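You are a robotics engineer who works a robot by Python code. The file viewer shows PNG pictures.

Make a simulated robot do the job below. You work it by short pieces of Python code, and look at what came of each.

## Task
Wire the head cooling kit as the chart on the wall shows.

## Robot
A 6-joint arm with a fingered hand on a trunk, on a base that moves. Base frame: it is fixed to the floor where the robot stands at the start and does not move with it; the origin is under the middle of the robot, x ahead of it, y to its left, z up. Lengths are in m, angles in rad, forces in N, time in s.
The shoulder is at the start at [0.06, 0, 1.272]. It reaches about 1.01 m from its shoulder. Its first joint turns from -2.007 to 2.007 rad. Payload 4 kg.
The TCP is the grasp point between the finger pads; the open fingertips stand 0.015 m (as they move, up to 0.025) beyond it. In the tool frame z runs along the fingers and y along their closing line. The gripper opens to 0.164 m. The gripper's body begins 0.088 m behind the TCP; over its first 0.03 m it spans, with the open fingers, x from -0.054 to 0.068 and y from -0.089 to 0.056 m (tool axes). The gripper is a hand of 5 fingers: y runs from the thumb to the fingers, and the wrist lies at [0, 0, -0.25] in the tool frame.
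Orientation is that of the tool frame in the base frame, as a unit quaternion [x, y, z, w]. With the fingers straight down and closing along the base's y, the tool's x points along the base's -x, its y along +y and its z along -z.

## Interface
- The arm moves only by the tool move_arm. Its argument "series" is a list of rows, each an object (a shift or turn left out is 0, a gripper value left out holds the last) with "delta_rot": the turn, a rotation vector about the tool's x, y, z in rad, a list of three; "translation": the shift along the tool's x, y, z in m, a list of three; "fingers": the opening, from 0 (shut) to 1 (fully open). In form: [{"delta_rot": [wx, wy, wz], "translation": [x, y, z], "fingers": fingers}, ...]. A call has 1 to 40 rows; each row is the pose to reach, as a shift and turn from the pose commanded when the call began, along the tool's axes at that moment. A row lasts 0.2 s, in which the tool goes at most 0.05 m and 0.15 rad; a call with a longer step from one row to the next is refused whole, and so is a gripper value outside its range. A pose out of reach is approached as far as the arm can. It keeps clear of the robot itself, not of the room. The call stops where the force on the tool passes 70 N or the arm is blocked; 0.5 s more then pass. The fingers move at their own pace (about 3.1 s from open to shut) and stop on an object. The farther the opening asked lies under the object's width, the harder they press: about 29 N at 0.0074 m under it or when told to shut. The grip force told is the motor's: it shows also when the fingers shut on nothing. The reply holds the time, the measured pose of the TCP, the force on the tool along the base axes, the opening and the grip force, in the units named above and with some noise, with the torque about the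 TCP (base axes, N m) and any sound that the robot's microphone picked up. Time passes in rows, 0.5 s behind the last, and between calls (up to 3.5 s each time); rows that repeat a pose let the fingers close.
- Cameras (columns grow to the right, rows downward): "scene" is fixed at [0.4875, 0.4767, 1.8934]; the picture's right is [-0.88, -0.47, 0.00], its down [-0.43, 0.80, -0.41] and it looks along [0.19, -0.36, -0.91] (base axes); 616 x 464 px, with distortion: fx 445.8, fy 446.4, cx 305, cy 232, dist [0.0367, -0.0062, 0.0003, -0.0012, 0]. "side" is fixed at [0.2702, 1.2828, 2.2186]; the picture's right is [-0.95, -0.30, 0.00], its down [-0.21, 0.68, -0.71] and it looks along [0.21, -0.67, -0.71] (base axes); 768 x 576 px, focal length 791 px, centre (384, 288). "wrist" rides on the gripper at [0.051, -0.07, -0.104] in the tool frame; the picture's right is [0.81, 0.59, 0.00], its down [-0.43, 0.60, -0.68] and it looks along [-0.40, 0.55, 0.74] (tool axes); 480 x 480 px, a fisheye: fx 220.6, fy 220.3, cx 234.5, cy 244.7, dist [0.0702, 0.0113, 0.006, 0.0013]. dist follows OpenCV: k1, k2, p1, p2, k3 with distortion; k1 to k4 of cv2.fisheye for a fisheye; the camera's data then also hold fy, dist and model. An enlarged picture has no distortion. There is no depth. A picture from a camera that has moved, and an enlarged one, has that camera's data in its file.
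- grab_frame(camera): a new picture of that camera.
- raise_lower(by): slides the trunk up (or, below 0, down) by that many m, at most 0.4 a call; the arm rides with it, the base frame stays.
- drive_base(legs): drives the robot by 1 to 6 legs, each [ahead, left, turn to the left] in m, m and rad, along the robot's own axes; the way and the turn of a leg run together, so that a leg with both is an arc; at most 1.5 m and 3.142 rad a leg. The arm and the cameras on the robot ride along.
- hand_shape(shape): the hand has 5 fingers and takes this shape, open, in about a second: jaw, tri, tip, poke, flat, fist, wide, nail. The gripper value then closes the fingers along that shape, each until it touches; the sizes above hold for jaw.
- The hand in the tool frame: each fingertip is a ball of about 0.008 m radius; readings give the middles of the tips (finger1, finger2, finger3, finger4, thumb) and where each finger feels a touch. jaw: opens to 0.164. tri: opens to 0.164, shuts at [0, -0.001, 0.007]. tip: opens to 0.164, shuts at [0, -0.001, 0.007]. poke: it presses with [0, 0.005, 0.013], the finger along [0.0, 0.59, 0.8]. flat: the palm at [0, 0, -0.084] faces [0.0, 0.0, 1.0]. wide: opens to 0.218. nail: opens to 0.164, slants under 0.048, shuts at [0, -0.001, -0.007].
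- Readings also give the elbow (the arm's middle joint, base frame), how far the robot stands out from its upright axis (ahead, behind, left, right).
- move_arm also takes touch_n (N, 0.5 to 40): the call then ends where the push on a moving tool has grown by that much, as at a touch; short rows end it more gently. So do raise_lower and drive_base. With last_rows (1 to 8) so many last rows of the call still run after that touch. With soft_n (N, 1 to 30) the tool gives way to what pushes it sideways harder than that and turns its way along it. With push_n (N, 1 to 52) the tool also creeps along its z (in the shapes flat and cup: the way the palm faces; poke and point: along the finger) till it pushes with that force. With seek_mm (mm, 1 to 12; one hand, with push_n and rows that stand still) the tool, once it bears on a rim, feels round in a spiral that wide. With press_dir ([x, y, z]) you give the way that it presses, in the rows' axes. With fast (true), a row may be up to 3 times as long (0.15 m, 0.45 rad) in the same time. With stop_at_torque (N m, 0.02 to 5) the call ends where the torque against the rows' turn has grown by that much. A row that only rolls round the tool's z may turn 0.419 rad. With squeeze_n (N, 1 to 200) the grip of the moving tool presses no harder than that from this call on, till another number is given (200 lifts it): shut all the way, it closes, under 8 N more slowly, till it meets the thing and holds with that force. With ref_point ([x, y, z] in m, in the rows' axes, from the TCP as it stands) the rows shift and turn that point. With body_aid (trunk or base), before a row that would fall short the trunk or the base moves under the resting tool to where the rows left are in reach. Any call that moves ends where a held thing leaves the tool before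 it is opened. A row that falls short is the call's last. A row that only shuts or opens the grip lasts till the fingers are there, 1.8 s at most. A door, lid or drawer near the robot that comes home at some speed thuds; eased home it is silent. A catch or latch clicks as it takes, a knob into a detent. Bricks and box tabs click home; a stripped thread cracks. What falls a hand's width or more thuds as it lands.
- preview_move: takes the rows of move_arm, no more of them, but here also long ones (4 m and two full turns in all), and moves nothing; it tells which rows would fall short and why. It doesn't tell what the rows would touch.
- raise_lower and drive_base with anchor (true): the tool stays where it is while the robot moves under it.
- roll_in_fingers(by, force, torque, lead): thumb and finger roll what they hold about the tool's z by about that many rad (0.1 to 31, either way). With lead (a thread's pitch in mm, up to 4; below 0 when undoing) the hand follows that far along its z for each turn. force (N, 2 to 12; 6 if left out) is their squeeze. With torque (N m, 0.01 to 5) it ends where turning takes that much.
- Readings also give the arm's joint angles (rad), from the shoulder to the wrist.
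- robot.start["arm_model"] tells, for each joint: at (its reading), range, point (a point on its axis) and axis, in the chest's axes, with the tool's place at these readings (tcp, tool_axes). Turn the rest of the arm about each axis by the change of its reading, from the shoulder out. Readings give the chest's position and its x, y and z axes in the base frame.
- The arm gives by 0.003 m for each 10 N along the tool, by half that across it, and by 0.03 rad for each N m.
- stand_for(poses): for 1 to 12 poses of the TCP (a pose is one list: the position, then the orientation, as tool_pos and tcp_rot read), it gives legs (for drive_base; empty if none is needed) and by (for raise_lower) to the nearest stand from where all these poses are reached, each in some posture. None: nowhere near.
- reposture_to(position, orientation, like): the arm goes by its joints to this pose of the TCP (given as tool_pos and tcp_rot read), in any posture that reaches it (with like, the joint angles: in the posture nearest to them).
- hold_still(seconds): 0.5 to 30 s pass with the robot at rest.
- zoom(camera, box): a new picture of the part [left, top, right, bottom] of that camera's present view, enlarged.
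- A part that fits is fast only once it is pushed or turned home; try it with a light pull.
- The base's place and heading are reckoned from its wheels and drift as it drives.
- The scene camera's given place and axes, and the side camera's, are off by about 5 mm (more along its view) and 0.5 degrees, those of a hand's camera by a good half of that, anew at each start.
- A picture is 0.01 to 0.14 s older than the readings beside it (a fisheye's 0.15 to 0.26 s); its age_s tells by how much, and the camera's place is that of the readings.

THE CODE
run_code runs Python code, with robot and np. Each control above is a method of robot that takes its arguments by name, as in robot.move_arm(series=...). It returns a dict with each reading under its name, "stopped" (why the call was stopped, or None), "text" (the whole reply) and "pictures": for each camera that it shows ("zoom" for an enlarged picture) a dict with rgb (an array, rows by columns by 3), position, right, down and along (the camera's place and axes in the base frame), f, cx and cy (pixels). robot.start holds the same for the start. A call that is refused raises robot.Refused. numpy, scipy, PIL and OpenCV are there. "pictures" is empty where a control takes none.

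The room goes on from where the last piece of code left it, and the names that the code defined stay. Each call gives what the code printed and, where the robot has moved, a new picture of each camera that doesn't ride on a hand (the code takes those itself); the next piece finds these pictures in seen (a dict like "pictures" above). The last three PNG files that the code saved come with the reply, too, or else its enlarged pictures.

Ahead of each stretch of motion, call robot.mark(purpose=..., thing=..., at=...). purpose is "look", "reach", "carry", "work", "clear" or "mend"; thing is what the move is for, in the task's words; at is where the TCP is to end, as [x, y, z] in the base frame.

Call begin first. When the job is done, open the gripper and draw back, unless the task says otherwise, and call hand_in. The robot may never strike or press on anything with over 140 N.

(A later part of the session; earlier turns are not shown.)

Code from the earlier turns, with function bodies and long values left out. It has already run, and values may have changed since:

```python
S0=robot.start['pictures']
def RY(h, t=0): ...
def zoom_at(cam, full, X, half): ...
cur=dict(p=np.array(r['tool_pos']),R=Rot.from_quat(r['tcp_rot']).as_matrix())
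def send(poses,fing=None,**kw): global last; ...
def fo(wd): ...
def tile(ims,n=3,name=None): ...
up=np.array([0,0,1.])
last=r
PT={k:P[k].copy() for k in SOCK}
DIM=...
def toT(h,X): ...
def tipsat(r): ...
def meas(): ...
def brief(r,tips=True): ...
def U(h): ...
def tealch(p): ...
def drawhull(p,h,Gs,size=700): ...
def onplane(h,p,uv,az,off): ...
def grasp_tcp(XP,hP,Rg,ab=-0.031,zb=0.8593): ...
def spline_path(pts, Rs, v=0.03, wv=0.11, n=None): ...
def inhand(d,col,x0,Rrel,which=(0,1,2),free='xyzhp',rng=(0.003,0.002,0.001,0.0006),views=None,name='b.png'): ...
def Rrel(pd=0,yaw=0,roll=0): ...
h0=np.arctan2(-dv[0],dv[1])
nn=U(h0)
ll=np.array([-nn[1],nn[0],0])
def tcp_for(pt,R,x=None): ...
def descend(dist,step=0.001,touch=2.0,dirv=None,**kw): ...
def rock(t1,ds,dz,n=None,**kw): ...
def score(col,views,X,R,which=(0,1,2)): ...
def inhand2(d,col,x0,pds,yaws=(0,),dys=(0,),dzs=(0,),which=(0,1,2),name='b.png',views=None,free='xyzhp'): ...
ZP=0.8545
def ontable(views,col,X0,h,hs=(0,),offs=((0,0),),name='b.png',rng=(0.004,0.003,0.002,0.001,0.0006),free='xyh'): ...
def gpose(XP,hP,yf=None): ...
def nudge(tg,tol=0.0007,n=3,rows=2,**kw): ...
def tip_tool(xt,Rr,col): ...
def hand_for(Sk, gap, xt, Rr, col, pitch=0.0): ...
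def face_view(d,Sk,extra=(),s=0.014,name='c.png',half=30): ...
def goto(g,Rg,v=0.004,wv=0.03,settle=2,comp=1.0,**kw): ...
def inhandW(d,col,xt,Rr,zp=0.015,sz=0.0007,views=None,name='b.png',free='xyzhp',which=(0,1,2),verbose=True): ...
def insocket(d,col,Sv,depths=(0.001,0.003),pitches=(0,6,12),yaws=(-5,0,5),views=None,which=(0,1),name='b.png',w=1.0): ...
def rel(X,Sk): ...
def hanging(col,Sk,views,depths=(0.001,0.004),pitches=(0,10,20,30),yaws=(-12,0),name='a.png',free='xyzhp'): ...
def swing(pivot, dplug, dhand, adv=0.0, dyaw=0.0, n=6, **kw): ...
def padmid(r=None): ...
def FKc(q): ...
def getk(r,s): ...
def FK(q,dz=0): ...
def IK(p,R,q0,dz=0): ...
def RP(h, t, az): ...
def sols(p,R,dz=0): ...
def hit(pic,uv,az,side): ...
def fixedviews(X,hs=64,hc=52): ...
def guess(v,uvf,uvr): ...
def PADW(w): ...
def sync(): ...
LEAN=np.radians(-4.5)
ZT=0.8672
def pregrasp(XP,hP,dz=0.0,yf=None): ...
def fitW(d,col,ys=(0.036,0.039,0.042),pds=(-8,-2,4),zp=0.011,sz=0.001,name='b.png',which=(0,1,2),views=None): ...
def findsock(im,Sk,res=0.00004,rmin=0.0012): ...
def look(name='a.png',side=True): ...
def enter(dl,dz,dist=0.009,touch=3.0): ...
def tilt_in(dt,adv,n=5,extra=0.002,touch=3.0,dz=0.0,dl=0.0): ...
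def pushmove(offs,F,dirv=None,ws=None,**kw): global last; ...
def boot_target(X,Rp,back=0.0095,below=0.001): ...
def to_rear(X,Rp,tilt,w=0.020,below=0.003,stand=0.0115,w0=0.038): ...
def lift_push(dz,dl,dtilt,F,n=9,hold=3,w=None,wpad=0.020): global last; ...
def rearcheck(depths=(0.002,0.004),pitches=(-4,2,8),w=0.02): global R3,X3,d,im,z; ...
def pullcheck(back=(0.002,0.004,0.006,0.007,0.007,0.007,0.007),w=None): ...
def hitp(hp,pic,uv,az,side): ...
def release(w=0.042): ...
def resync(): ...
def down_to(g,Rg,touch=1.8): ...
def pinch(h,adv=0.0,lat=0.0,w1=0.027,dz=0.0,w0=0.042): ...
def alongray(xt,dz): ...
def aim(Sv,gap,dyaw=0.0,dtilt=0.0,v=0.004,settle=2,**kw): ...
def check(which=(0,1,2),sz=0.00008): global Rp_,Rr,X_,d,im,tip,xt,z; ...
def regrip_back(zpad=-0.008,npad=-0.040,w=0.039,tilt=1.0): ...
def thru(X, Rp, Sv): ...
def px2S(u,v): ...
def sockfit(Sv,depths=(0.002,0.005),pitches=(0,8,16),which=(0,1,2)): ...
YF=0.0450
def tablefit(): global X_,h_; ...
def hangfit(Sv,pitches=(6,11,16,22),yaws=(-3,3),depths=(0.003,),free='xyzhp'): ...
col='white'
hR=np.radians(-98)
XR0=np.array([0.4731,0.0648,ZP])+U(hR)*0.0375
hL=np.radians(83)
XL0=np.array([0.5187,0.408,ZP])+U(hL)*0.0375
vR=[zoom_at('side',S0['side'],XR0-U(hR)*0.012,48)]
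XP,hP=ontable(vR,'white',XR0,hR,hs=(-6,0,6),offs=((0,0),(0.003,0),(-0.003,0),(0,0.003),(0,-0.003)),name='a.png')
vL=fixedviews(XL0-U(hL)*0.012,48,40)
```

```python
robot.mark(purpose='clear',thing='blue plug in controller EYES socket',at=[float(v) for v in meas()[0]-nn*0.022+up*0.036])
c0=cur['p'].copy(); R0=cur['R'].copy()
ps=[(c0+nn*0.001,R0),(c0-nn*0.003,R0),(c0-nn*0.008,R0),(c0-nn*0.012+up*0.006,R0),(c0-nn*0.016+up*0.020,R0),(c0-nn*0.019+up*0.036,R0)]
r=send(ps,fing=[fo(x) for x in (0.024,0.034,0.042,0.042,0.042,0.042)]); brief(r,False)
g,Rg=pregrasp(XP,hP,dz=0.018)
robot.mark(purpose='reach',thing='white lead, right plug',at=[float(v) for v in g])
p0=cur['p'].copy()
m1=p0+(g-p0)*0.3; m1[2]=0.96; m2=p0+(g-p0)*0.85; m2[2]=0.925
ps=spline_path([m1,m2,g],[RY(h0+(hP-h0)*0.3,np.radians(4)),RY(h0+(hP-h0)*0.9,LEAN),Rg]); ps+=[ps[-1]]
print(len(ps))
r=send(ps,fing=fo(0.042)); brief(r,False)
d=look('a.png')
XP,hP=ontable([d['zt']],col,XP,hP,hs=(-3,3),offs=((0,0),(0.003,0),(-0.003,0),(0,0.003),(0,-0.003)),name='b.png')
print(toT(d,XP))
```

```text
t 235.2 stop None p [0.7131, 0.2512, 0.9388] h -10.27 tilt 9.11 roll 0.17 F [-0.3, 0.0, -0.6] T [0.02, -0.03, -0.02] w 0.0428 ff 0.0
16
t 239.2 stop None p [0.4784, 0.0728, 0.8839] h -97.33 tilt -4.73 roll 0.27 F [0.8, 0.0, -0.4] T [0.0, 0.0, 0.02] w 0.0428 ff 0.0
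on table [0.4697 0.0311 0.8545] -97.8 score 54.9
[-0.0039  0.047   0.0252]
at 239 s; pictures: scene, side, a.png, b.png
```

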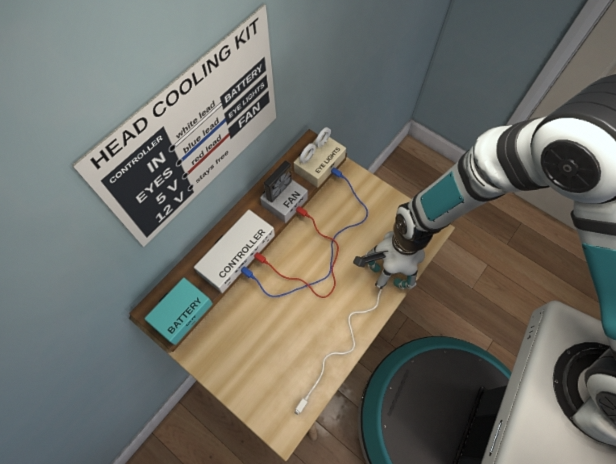

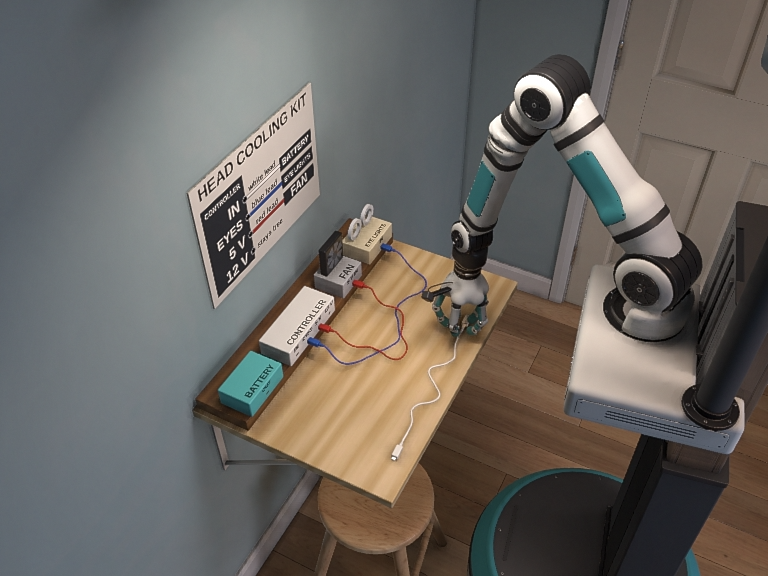

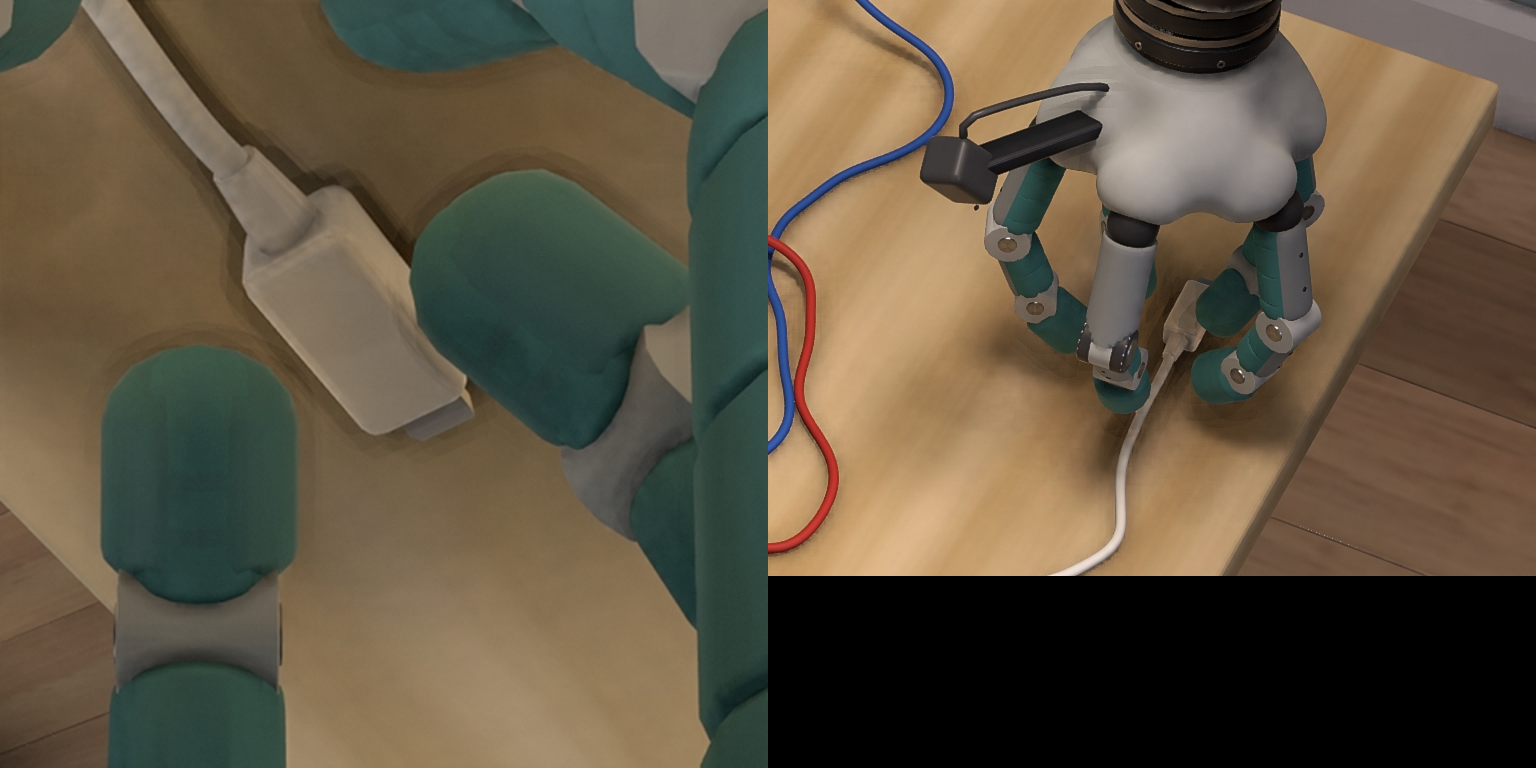

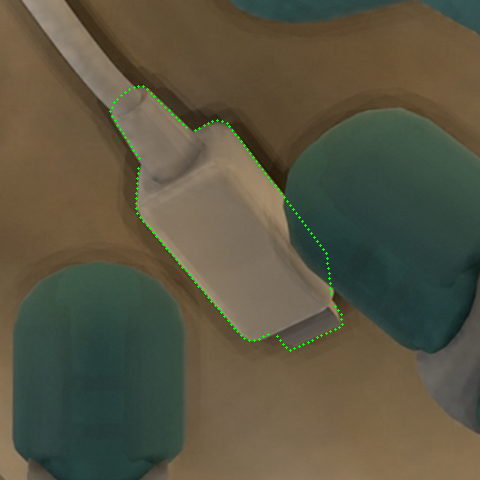

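```python
zsI=zoom_at('side',S0['side'],PT['IN'],40); zcI=zoom_at('scene',S0['scene'],PT['IN'],40)
tile([zsI['rgb'],zcI['rgb']],2,'c.png')
g,Rg=pregrasp(XP,hP)
robot.mark(purpose='reach',thing='white lead, right plug',at=[float(v) for v in g])
r=down_to(g,Rg); brief(r)
d=look('a.png'); x2=tablefit()
```

```text
t 241.8 stop stopped in row 11: the force on the tool changed by as much as was asked; the commanded pose now lies on the row's line, as far along as the tool got p [0.4747, 0.0722, 0.8684] h -97.79 tilt -4.85 roll 0.36 F [-1.1, 0.1, -0.1] T [-0.01, -0.05, -0.01] w 0.0427 ff 0.1
  tips [[0.0281, -0.0092, 0.0057], [0.0182, 0.0229, 0.0059], [-0.0172, 0.0223, 0.0068], [-0.0277, -0.0087, 0.0066], [0.0, -0.0289, 0.0059]]
   stopped in row 11: the force on the tool changed by as much as was asked; the commanded pose now lies on the row's line, as far along as the tool got
on table [0.4673 0.0297 0.8545] -98.6 score 44.2
in tool [-0.0012  0.0453  0.0099] at touch height [-0.001   0.0449  0.0095] [0.4745 0.0735 0.8681] [0.4747 0.0722 0.8684]
at 242 s; pictures: scene, side, c.png, a.png, b.png
```

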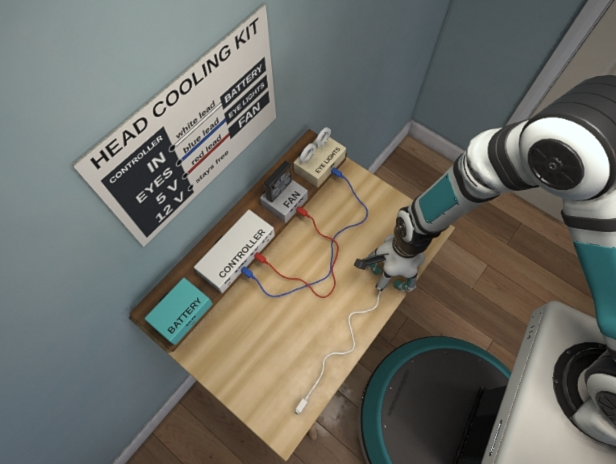

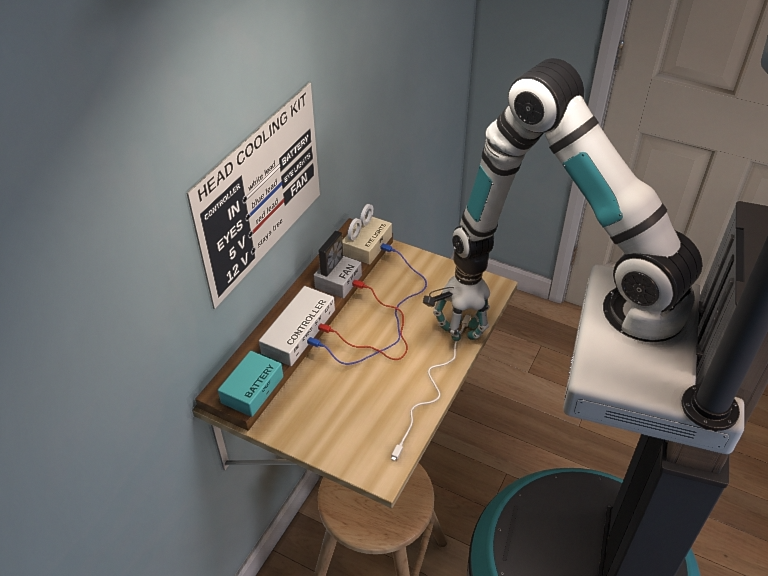

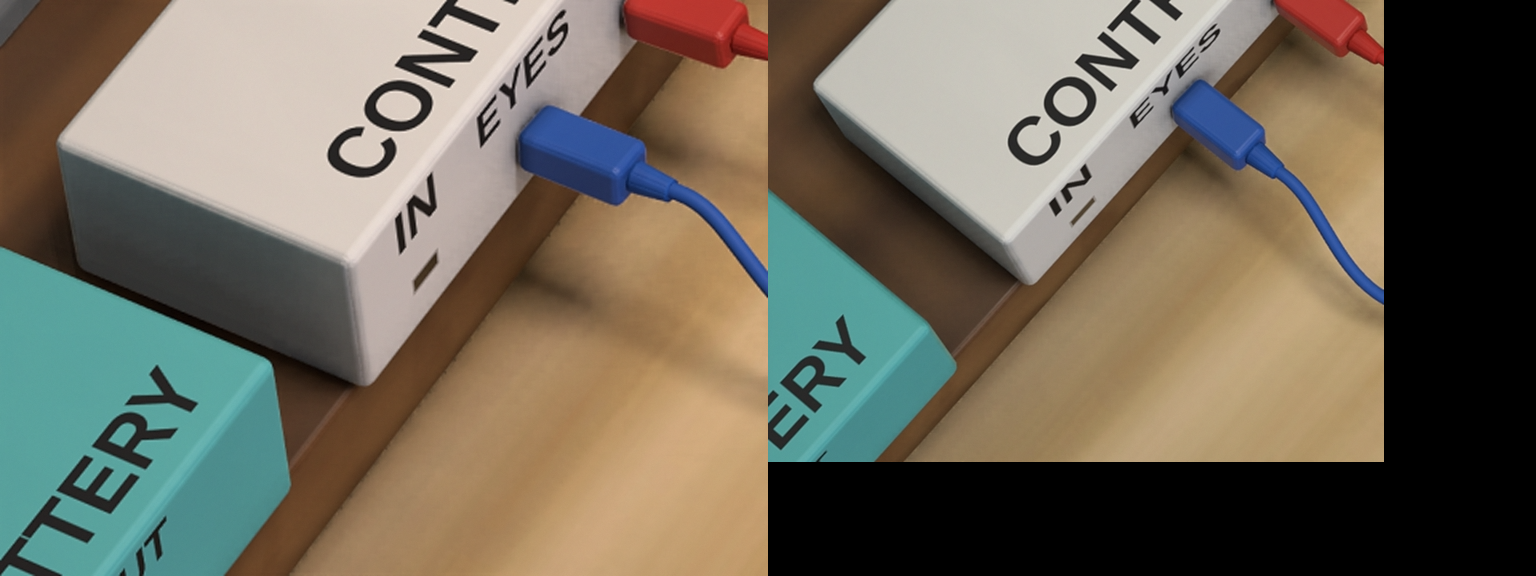

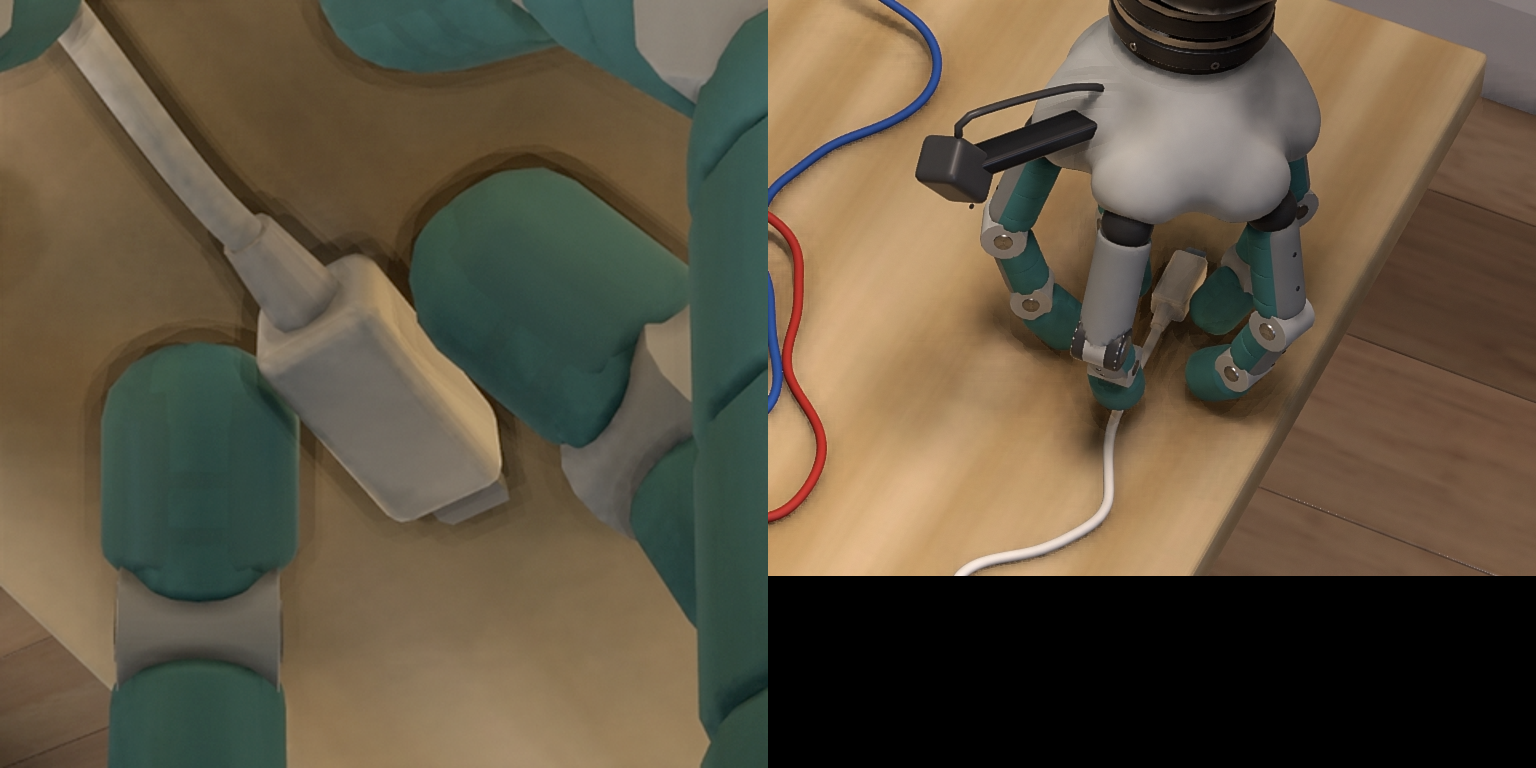

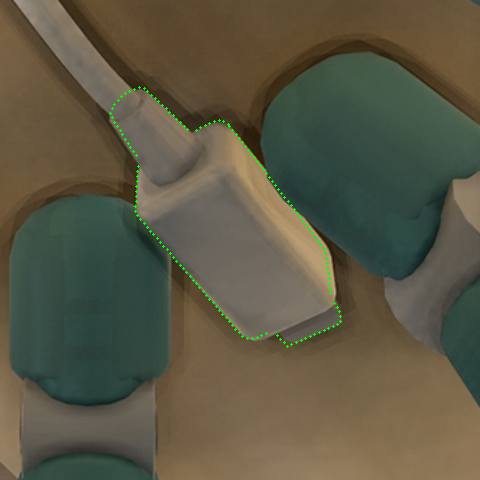

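```python
print(ZT,YF,cur['p'])
for i in range(3):
    dd=look(None if False else 'a.png'); print(dd['rd']['p'],dd['rd0']['p'])
d=dd
xt,Rr,X,Rp=inhand2(d,col,x2,pds=(-4.5,),dzs=(-0.001,0,0.001))
print(last['text'])
```

```text
0.8672 0.045 [0.4747 0.0722 0.8684]
[0.4745 0.0735 0.8681] [0.4747 0.0722 0.8684]
[0.4745 0.0735 0.8681] [0.4747 0.0722 0.8684]
[0.4745 0.0735 0.8681] [0.4747 0.0722 0.8684]
 score 71.6 in tool [-0.0005  0.0445  0.0089] yaw -0.1 pitch down -4.4 | world [0.4681 0.0303 0.8556] [-98.   -0.3   0.2]
 score 71.8 in tool [-0.0004  0.0445  0.0089] yaw -0.1 pitch down -4.5 | world [0.4681 0.0303 0.8556] [-97.9  -0.3   0.2]
 score 71.8 in tool [-0.0005  0.0445  0.0089] yaw -0.1 pitch down -4.5 | world [0.4681 0.0303 0.8555] [-98.   -0.3   0.2]
time_s: 241.8
tool_pos: [0.4747, 0.0722, 0.8684]
tcp_rot: [0.997, -0.068, 0.006, -0.042]
force: [-1.1, 0.1, -0.1]
torque: [-0.01, -0.05, -0.01]
width: 0.0427
finger_force: 0.1
shape: jaw
fingertips: [[0.0281, -0.0092, 0.0057], [0.0182, 0.0229, 0.0059], [-0.0172, 0.0223, 0.0068], [-0.0277, -0.0087, 0.0066], [0.0, -0.0289, 0.0059]]
joint angles: [0.421, 0.737, 0.0, 2.21, 0.372, 0.229, 0.922]
elbow: [0.3649, 0.0984, 1.5075]
joints allow a turn about the tool's z of: [2.094, -3.84]
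trunk travel left (down, up): [-0.8, 0.19]
robot x, y, heading: [0.0614, 0.2078, -0.003]
stands out: [0.495, 0.331, 0.308, 0.308]
chest position: [0.0619, 0.2071, 1.2723]
chest axes: [[1.0, -0.0025, -0.0013], [0.0025, 1.0, -0.0001], [0.0013, 0.0001, 1.0]]
stopped in row 11: the force on the tool changed by as much as was asked; the commanded pose now lies on the row's line, as far along as the tool got
at 242 s; pictures: a.png, b.png
```

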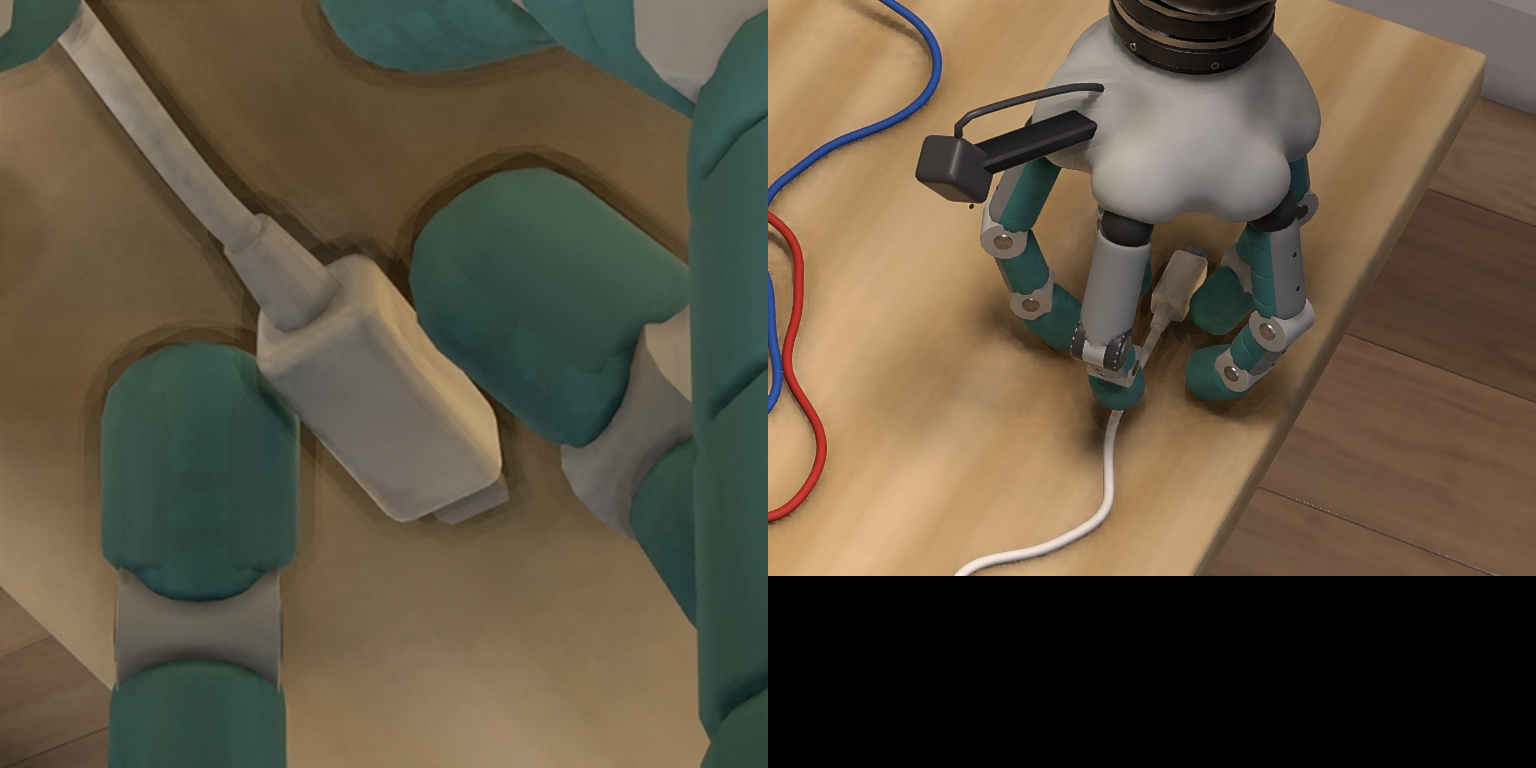

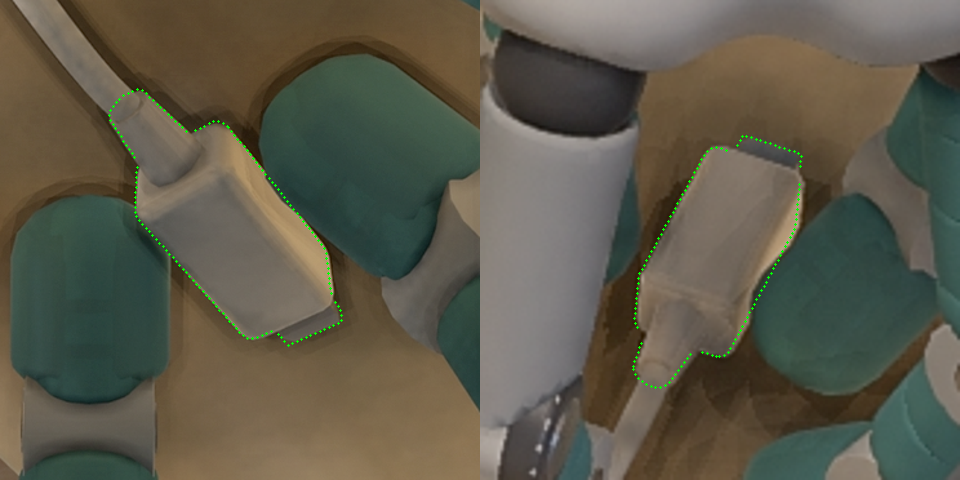

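```python
robot.mark(purpose='reach',thing='white lead, right plug (pinch)',at=[float(v) for v in cur['p']])
r=pinch(hP,adv=-0.0005,lat=-0.0006,dz=-0.0004); brief(r)
d=look('a.png')
xt,Rr,X,Rp=inhand2(d,col,[0,0.040,0.0092],pds=(-8,-4),dys=(-0.002,0,0.002))
```

```text
t 244.1 stop None p [0.4747, 0.0714, 0.8684] h -97.79 tilt -4.85 roll 0.36 F [0.7, 0.8, 1.6] T [0.02, 0.01, 0.0] w 0.0272 ff 0.1
  tips [[0.0207, -0.006, 0.0059], [0.0142, 0.0189, 0.0068], [-0.0137, 0.019, 0.0069], [-0.0197, -0.0059, 0.0059], [0.0001, -0.0235, 0.007]]
   mean force: [-0.04, 0.07, 0.44]
   touch: [-, [0.0077, 0.0203, 0.0118], [-0.0078, 0.0197, 0.0123], -, -]
 score 50.3 in tool [-0.0002  0.0399  0.009 ] yaw -0.8 pitch down -5.3 | world [0.4683 0.0353 0.8556] [-98.7   0.5   0.3]
 score 50.3 in tool [-0.0002  0.0399  0.009 ] yaw -0.8 pitch down -5.4 | world [0.4683 0.0354 0.8556] [-98.7   0.5   0.3]
 score 50.3 in tool [-0.0002  0.0399  0.009 ] yaw -0.8 pitch down -5.3 | world [0.4683 0.0353 0.8556] [-98.7   0.5   0.3]
at 244 s; pictures: scene, side, a.png, b.png
```

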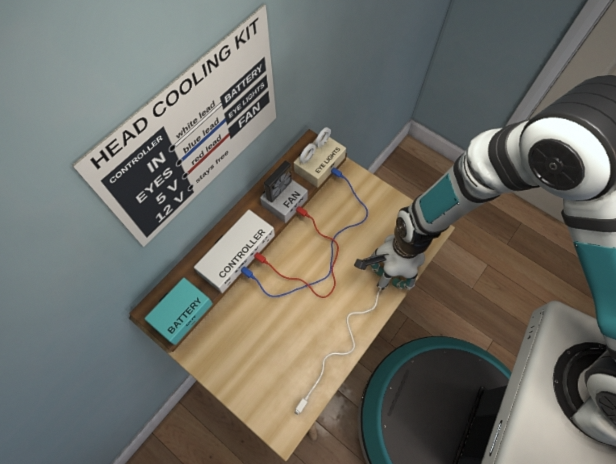

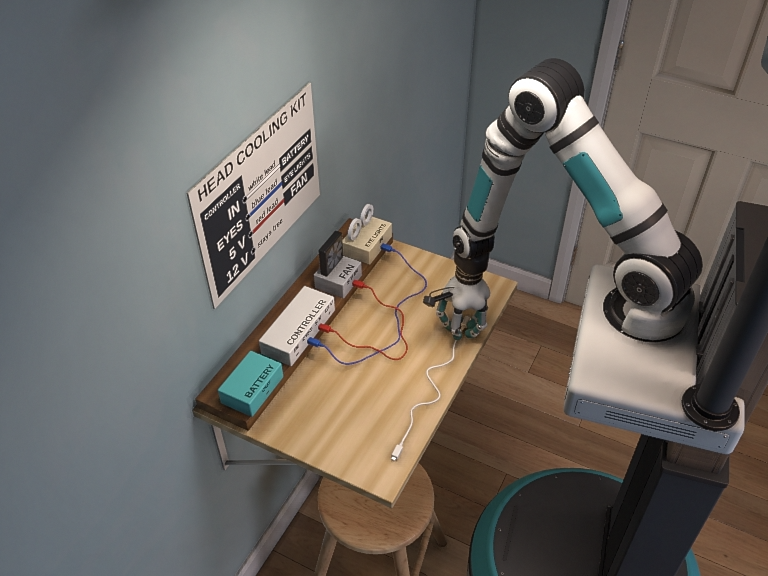

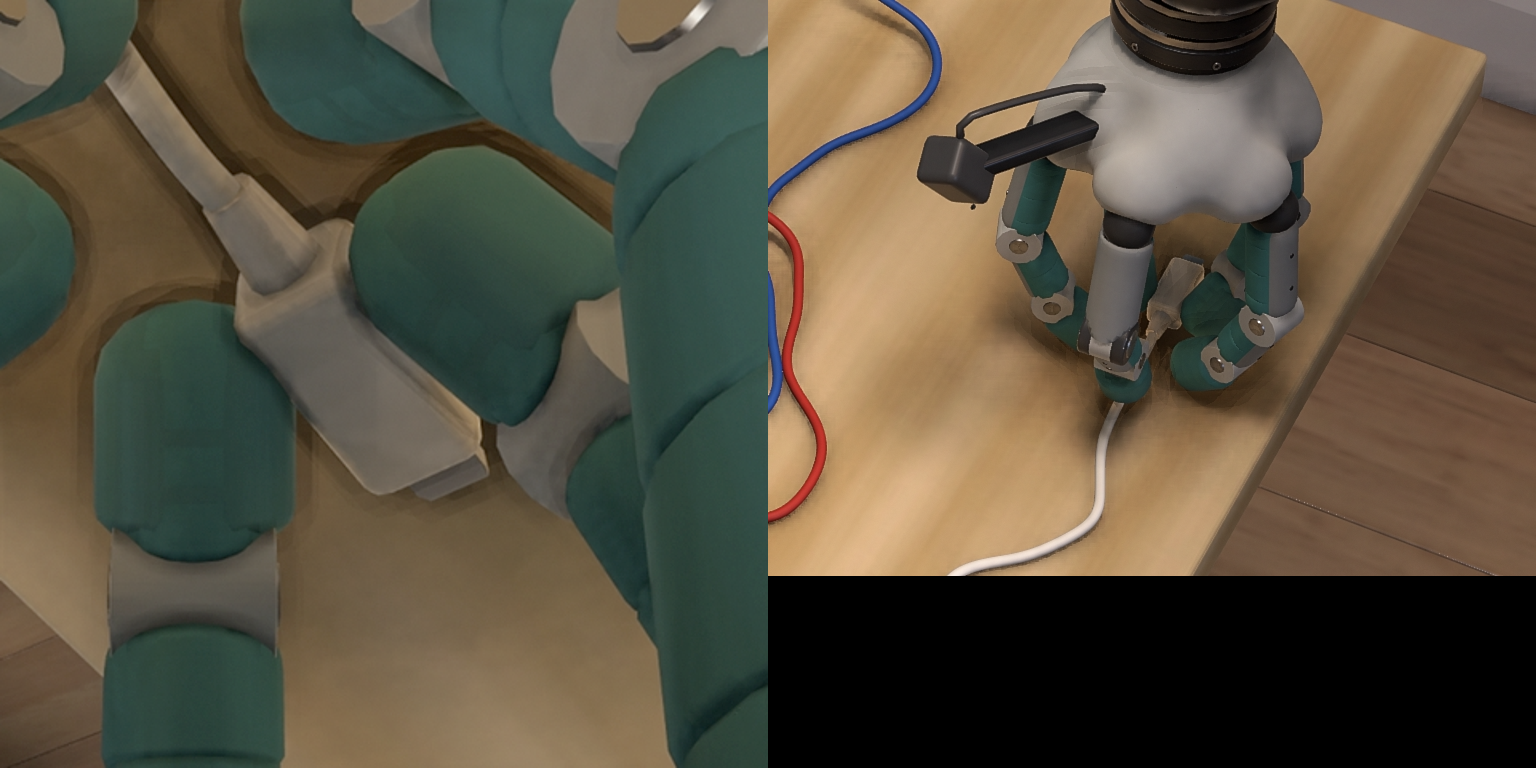

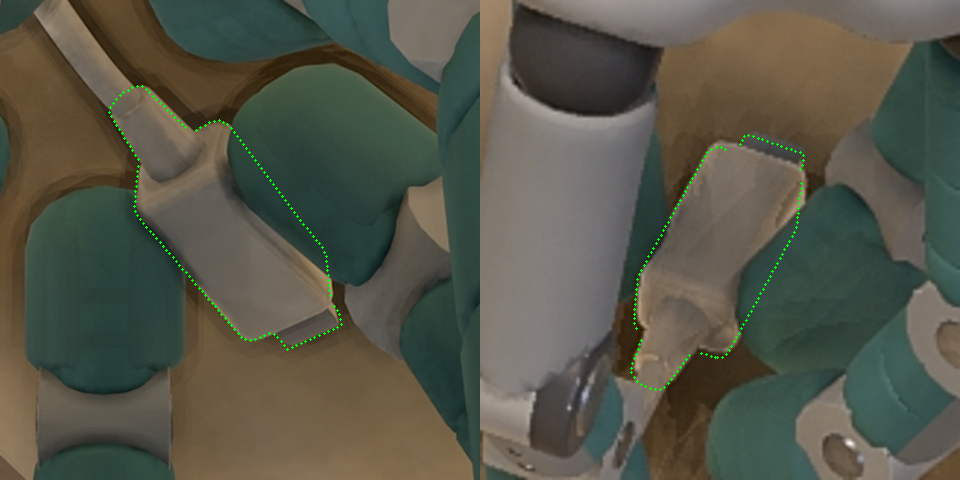

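```python
S=PT['IN'].copy(); col='white'
ax=Rr[:,0]; pd=np.arcsin(ax[2]); 
tgt,Rt=hand_for(S-up*0.001,0.009,xt,Rr,col,pitch=np.radians(4)-pd)
print(tgt,np.degrees(np.arcsin(Rt[2,1])))
resync()
robot.mark(purpose='carry',thing='white lead, plug to controller IN',at=[float(v) for v in tgt])
p0=cur['p'].copy(); ht=np.arctan2(Rt[1,1],Rt[0,1])
a=p0+up*0.022+(tgt-p0)*[0.01,0.0,0]
b=p0+(tgt-p0)*[0.30,0.22,0]; b[2]=0.935
c=tgt-nn*0.075-ll*0.02; c[2]=0.930
e=tgt-nn*0.022; e[2]=tgt[2]+0.003
ps=spline_path([a,b,c,e,tgt],[RY(hP,LEAN),RY(hP+(ht-hP)*0.35,np.radians(-2)),RY(hP+(ht-hP)*0.92,np.radians(3)),Rt,Rt],v=0.022,wv=0.09); ps+=[ps[-1]]*2
print(len(ps))
r=send(ps); brief(r)
d=look('a.png')
xt,Rr,X,Rp=fitW(d,col,ys=(0.038,0.040),pds=(-12,-8,-4),zp=0.0115,sz=0.0002)
z,im=face_view(d,S,extra=[X+Rp[:,0]*DIM[col]['pin']])
```

```text
[0.738  0.2934 0.8998] 4.0
23
t 249.7 stop None p [0.7389, 0.2921, 0.8964] h -9.64 tilt 3.77 roll -0.33 F [-0.2, -0.5, -0.2] T [-0.01, 0.01, -0.02] w 0.0269 ff 0.0
  tips [[0.0198, -0.0053, 0.0067], [0.0128, 0.0171, 0.0069], [-0.0129, 0.0188, 0.0073], [-0.0197, -0.0059, 0.0059], [-0.0002, -0.0219, 0.0061]]
   mean force: [0.0, -0.08, -0.25]
   touch: [-, [0.0064, 0.0169, 0.006], [-0.0062, 0.0177, 0.0076], -, -]
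 score 38.2 in tool [-0.      0.04    0.0087] yaw 0.5 pitch down -7.3 | world hpr [-9.3 11.2 -0.5] tip [-0.0073 -0.0011 -0.0028]
 score 38.2 in tool [-0.      0.04    0.0087] yaw 0.5 pitch down -7.3 | world hpr [-9.3 11.2 -0.4] tip [-0.0073 -0.0011 -0.0028]
 score 38.2 in tool [-0.      0.04    0.0087] yaw 0.5 pitch down -7.3 | world hpr [-9.3 11.2 -0.4] tip [-0.0074 -0.0011 -0.0028]
at 250 s; pictures: scene, side, a.png, b.png, c.png
```

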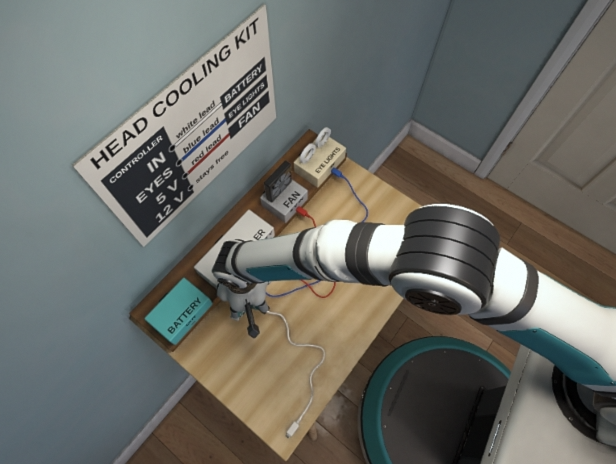

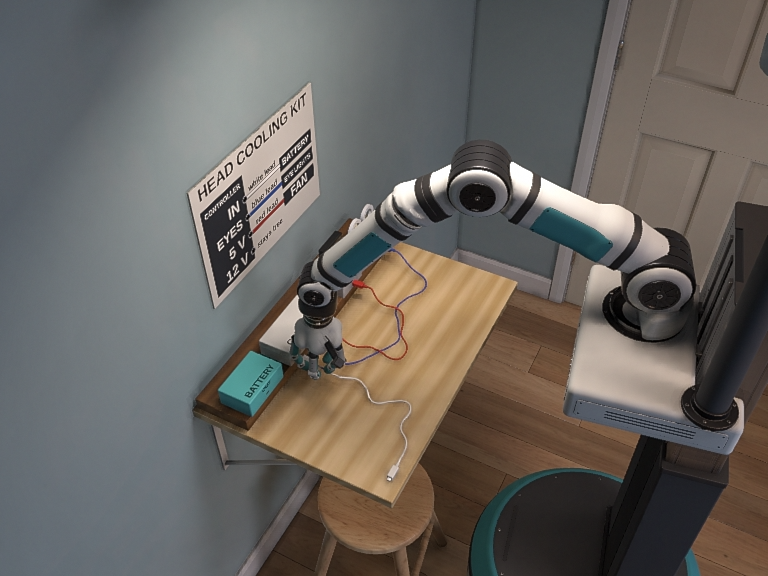

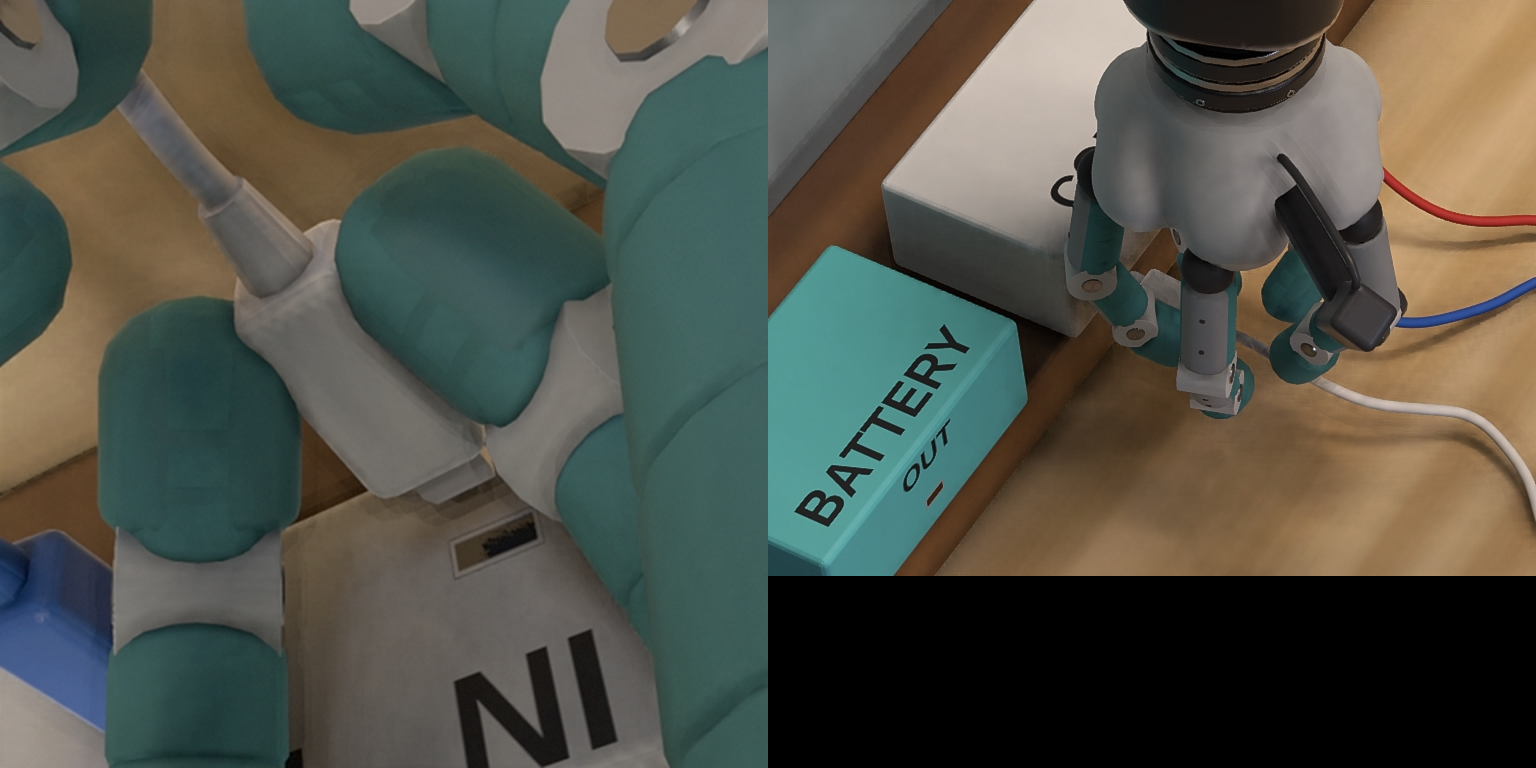

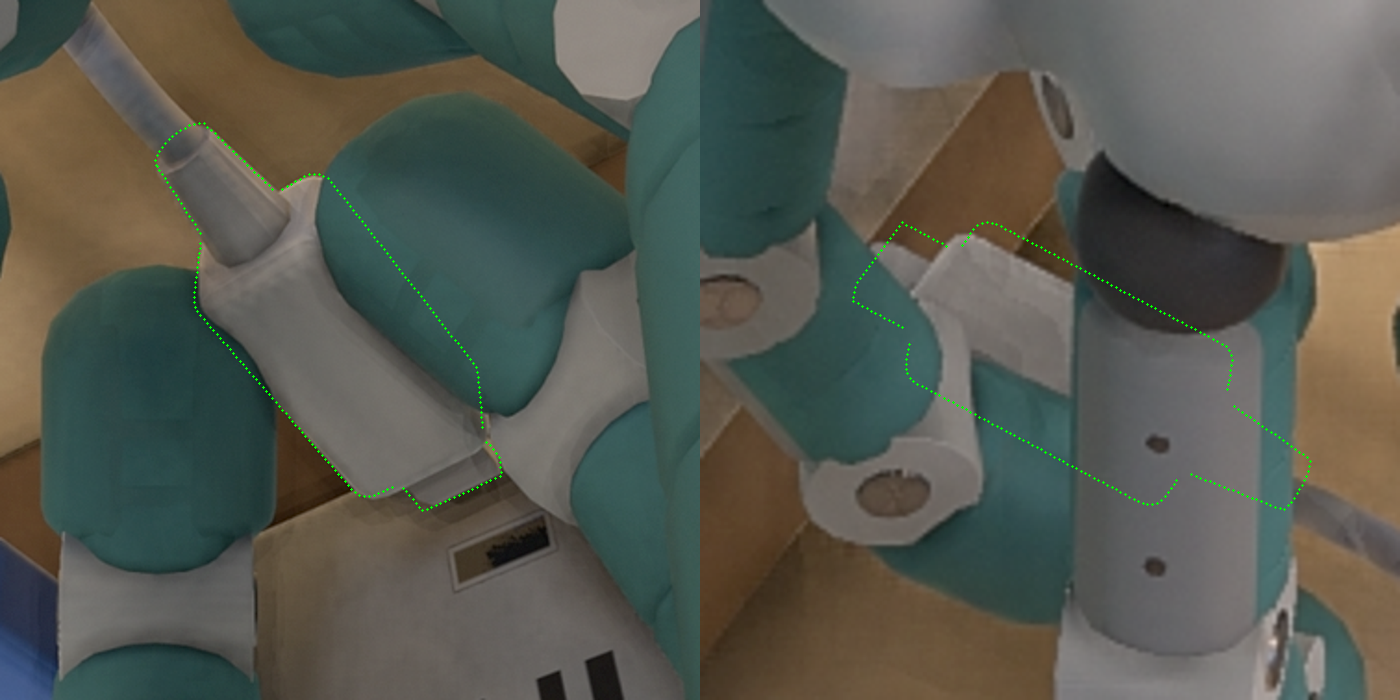

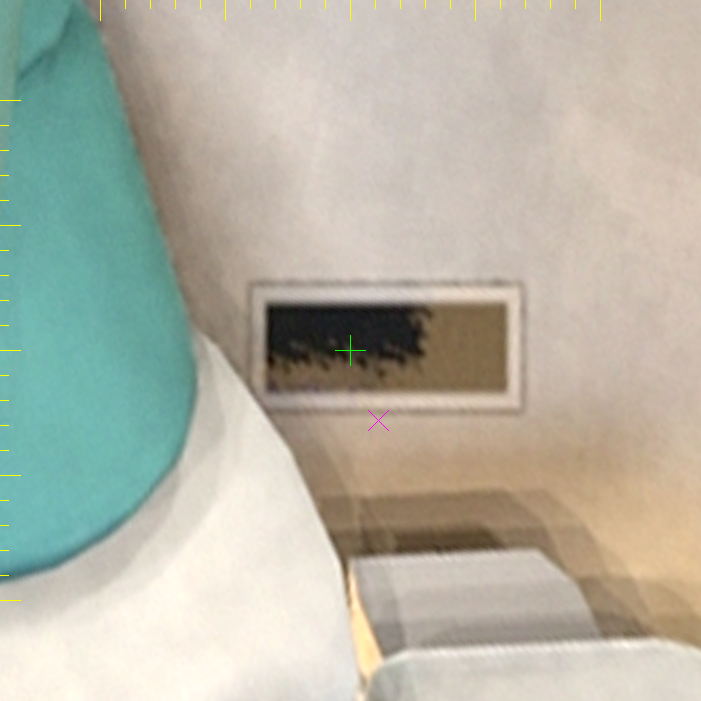

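```python
xt,Rr,X,Rp=fitW(d,col,ys=(0.040,),pds=(-8,),zp=0.0123,sz=0.0001,name=None)
Sv=px2S(387,347); print(rel(Sv,S))
robot.mark(purpose='carry',thing='white plug to controller IN slot',at=[float(v) for v in meas()[0]+nn*0.004+up*0.002])
r=aim(Sv,0.0022,dyaw=np.radians(-1.1),dtilt=np.radians(3.0)); brief(r)
check()
```

```text
score 38.4 in tool [-0.0003  0.0405  0.0091] yaw 0.8 pitch down -8.0 | world hpr [-9.  11.9 -0.5] tip [-0.0069 -0.0014 -0.0032]
[ 0.     -0.0015  0.0001]
shift [0.0045 0.0008 0.0008]
t 250.7 stop None p [0.7434, 0.2922, 0.8965] h -10.39 tilt 6.69 roll -0.2 F [0.6, 0.5, 0.0] T [0.02, -0.01, -0.01] w 0.0275 ff 0.0
  tips [[0.0198, -0.0053, 0.0067], [0.0133, 0.0173, 0.0061], [-0.0122, 0.0178, 0.0061], [-0.0197, -0.0059, 0.0059], [-0.0002, -0.0219, 0.0061]]
   mean force: [-0.11, 0.02, -0.08]
   touch: [-, [0.0064, 0.0166, 0.0064], [-0.0066, 0.016, 0.0067], -, -]
 in tool [-0.0006  0.0401  0.0092] yaw -0.7 pitch down -7.9 | world hpr [-11.1  14.8  -0.1] score 39.3
tip [-0.0036 -0.0015 -0.0016] camera-readings [-0.0005 -0.0002  0.0002]
at 251 s; pictures: scene, side, a.png, b.png, c.png
```

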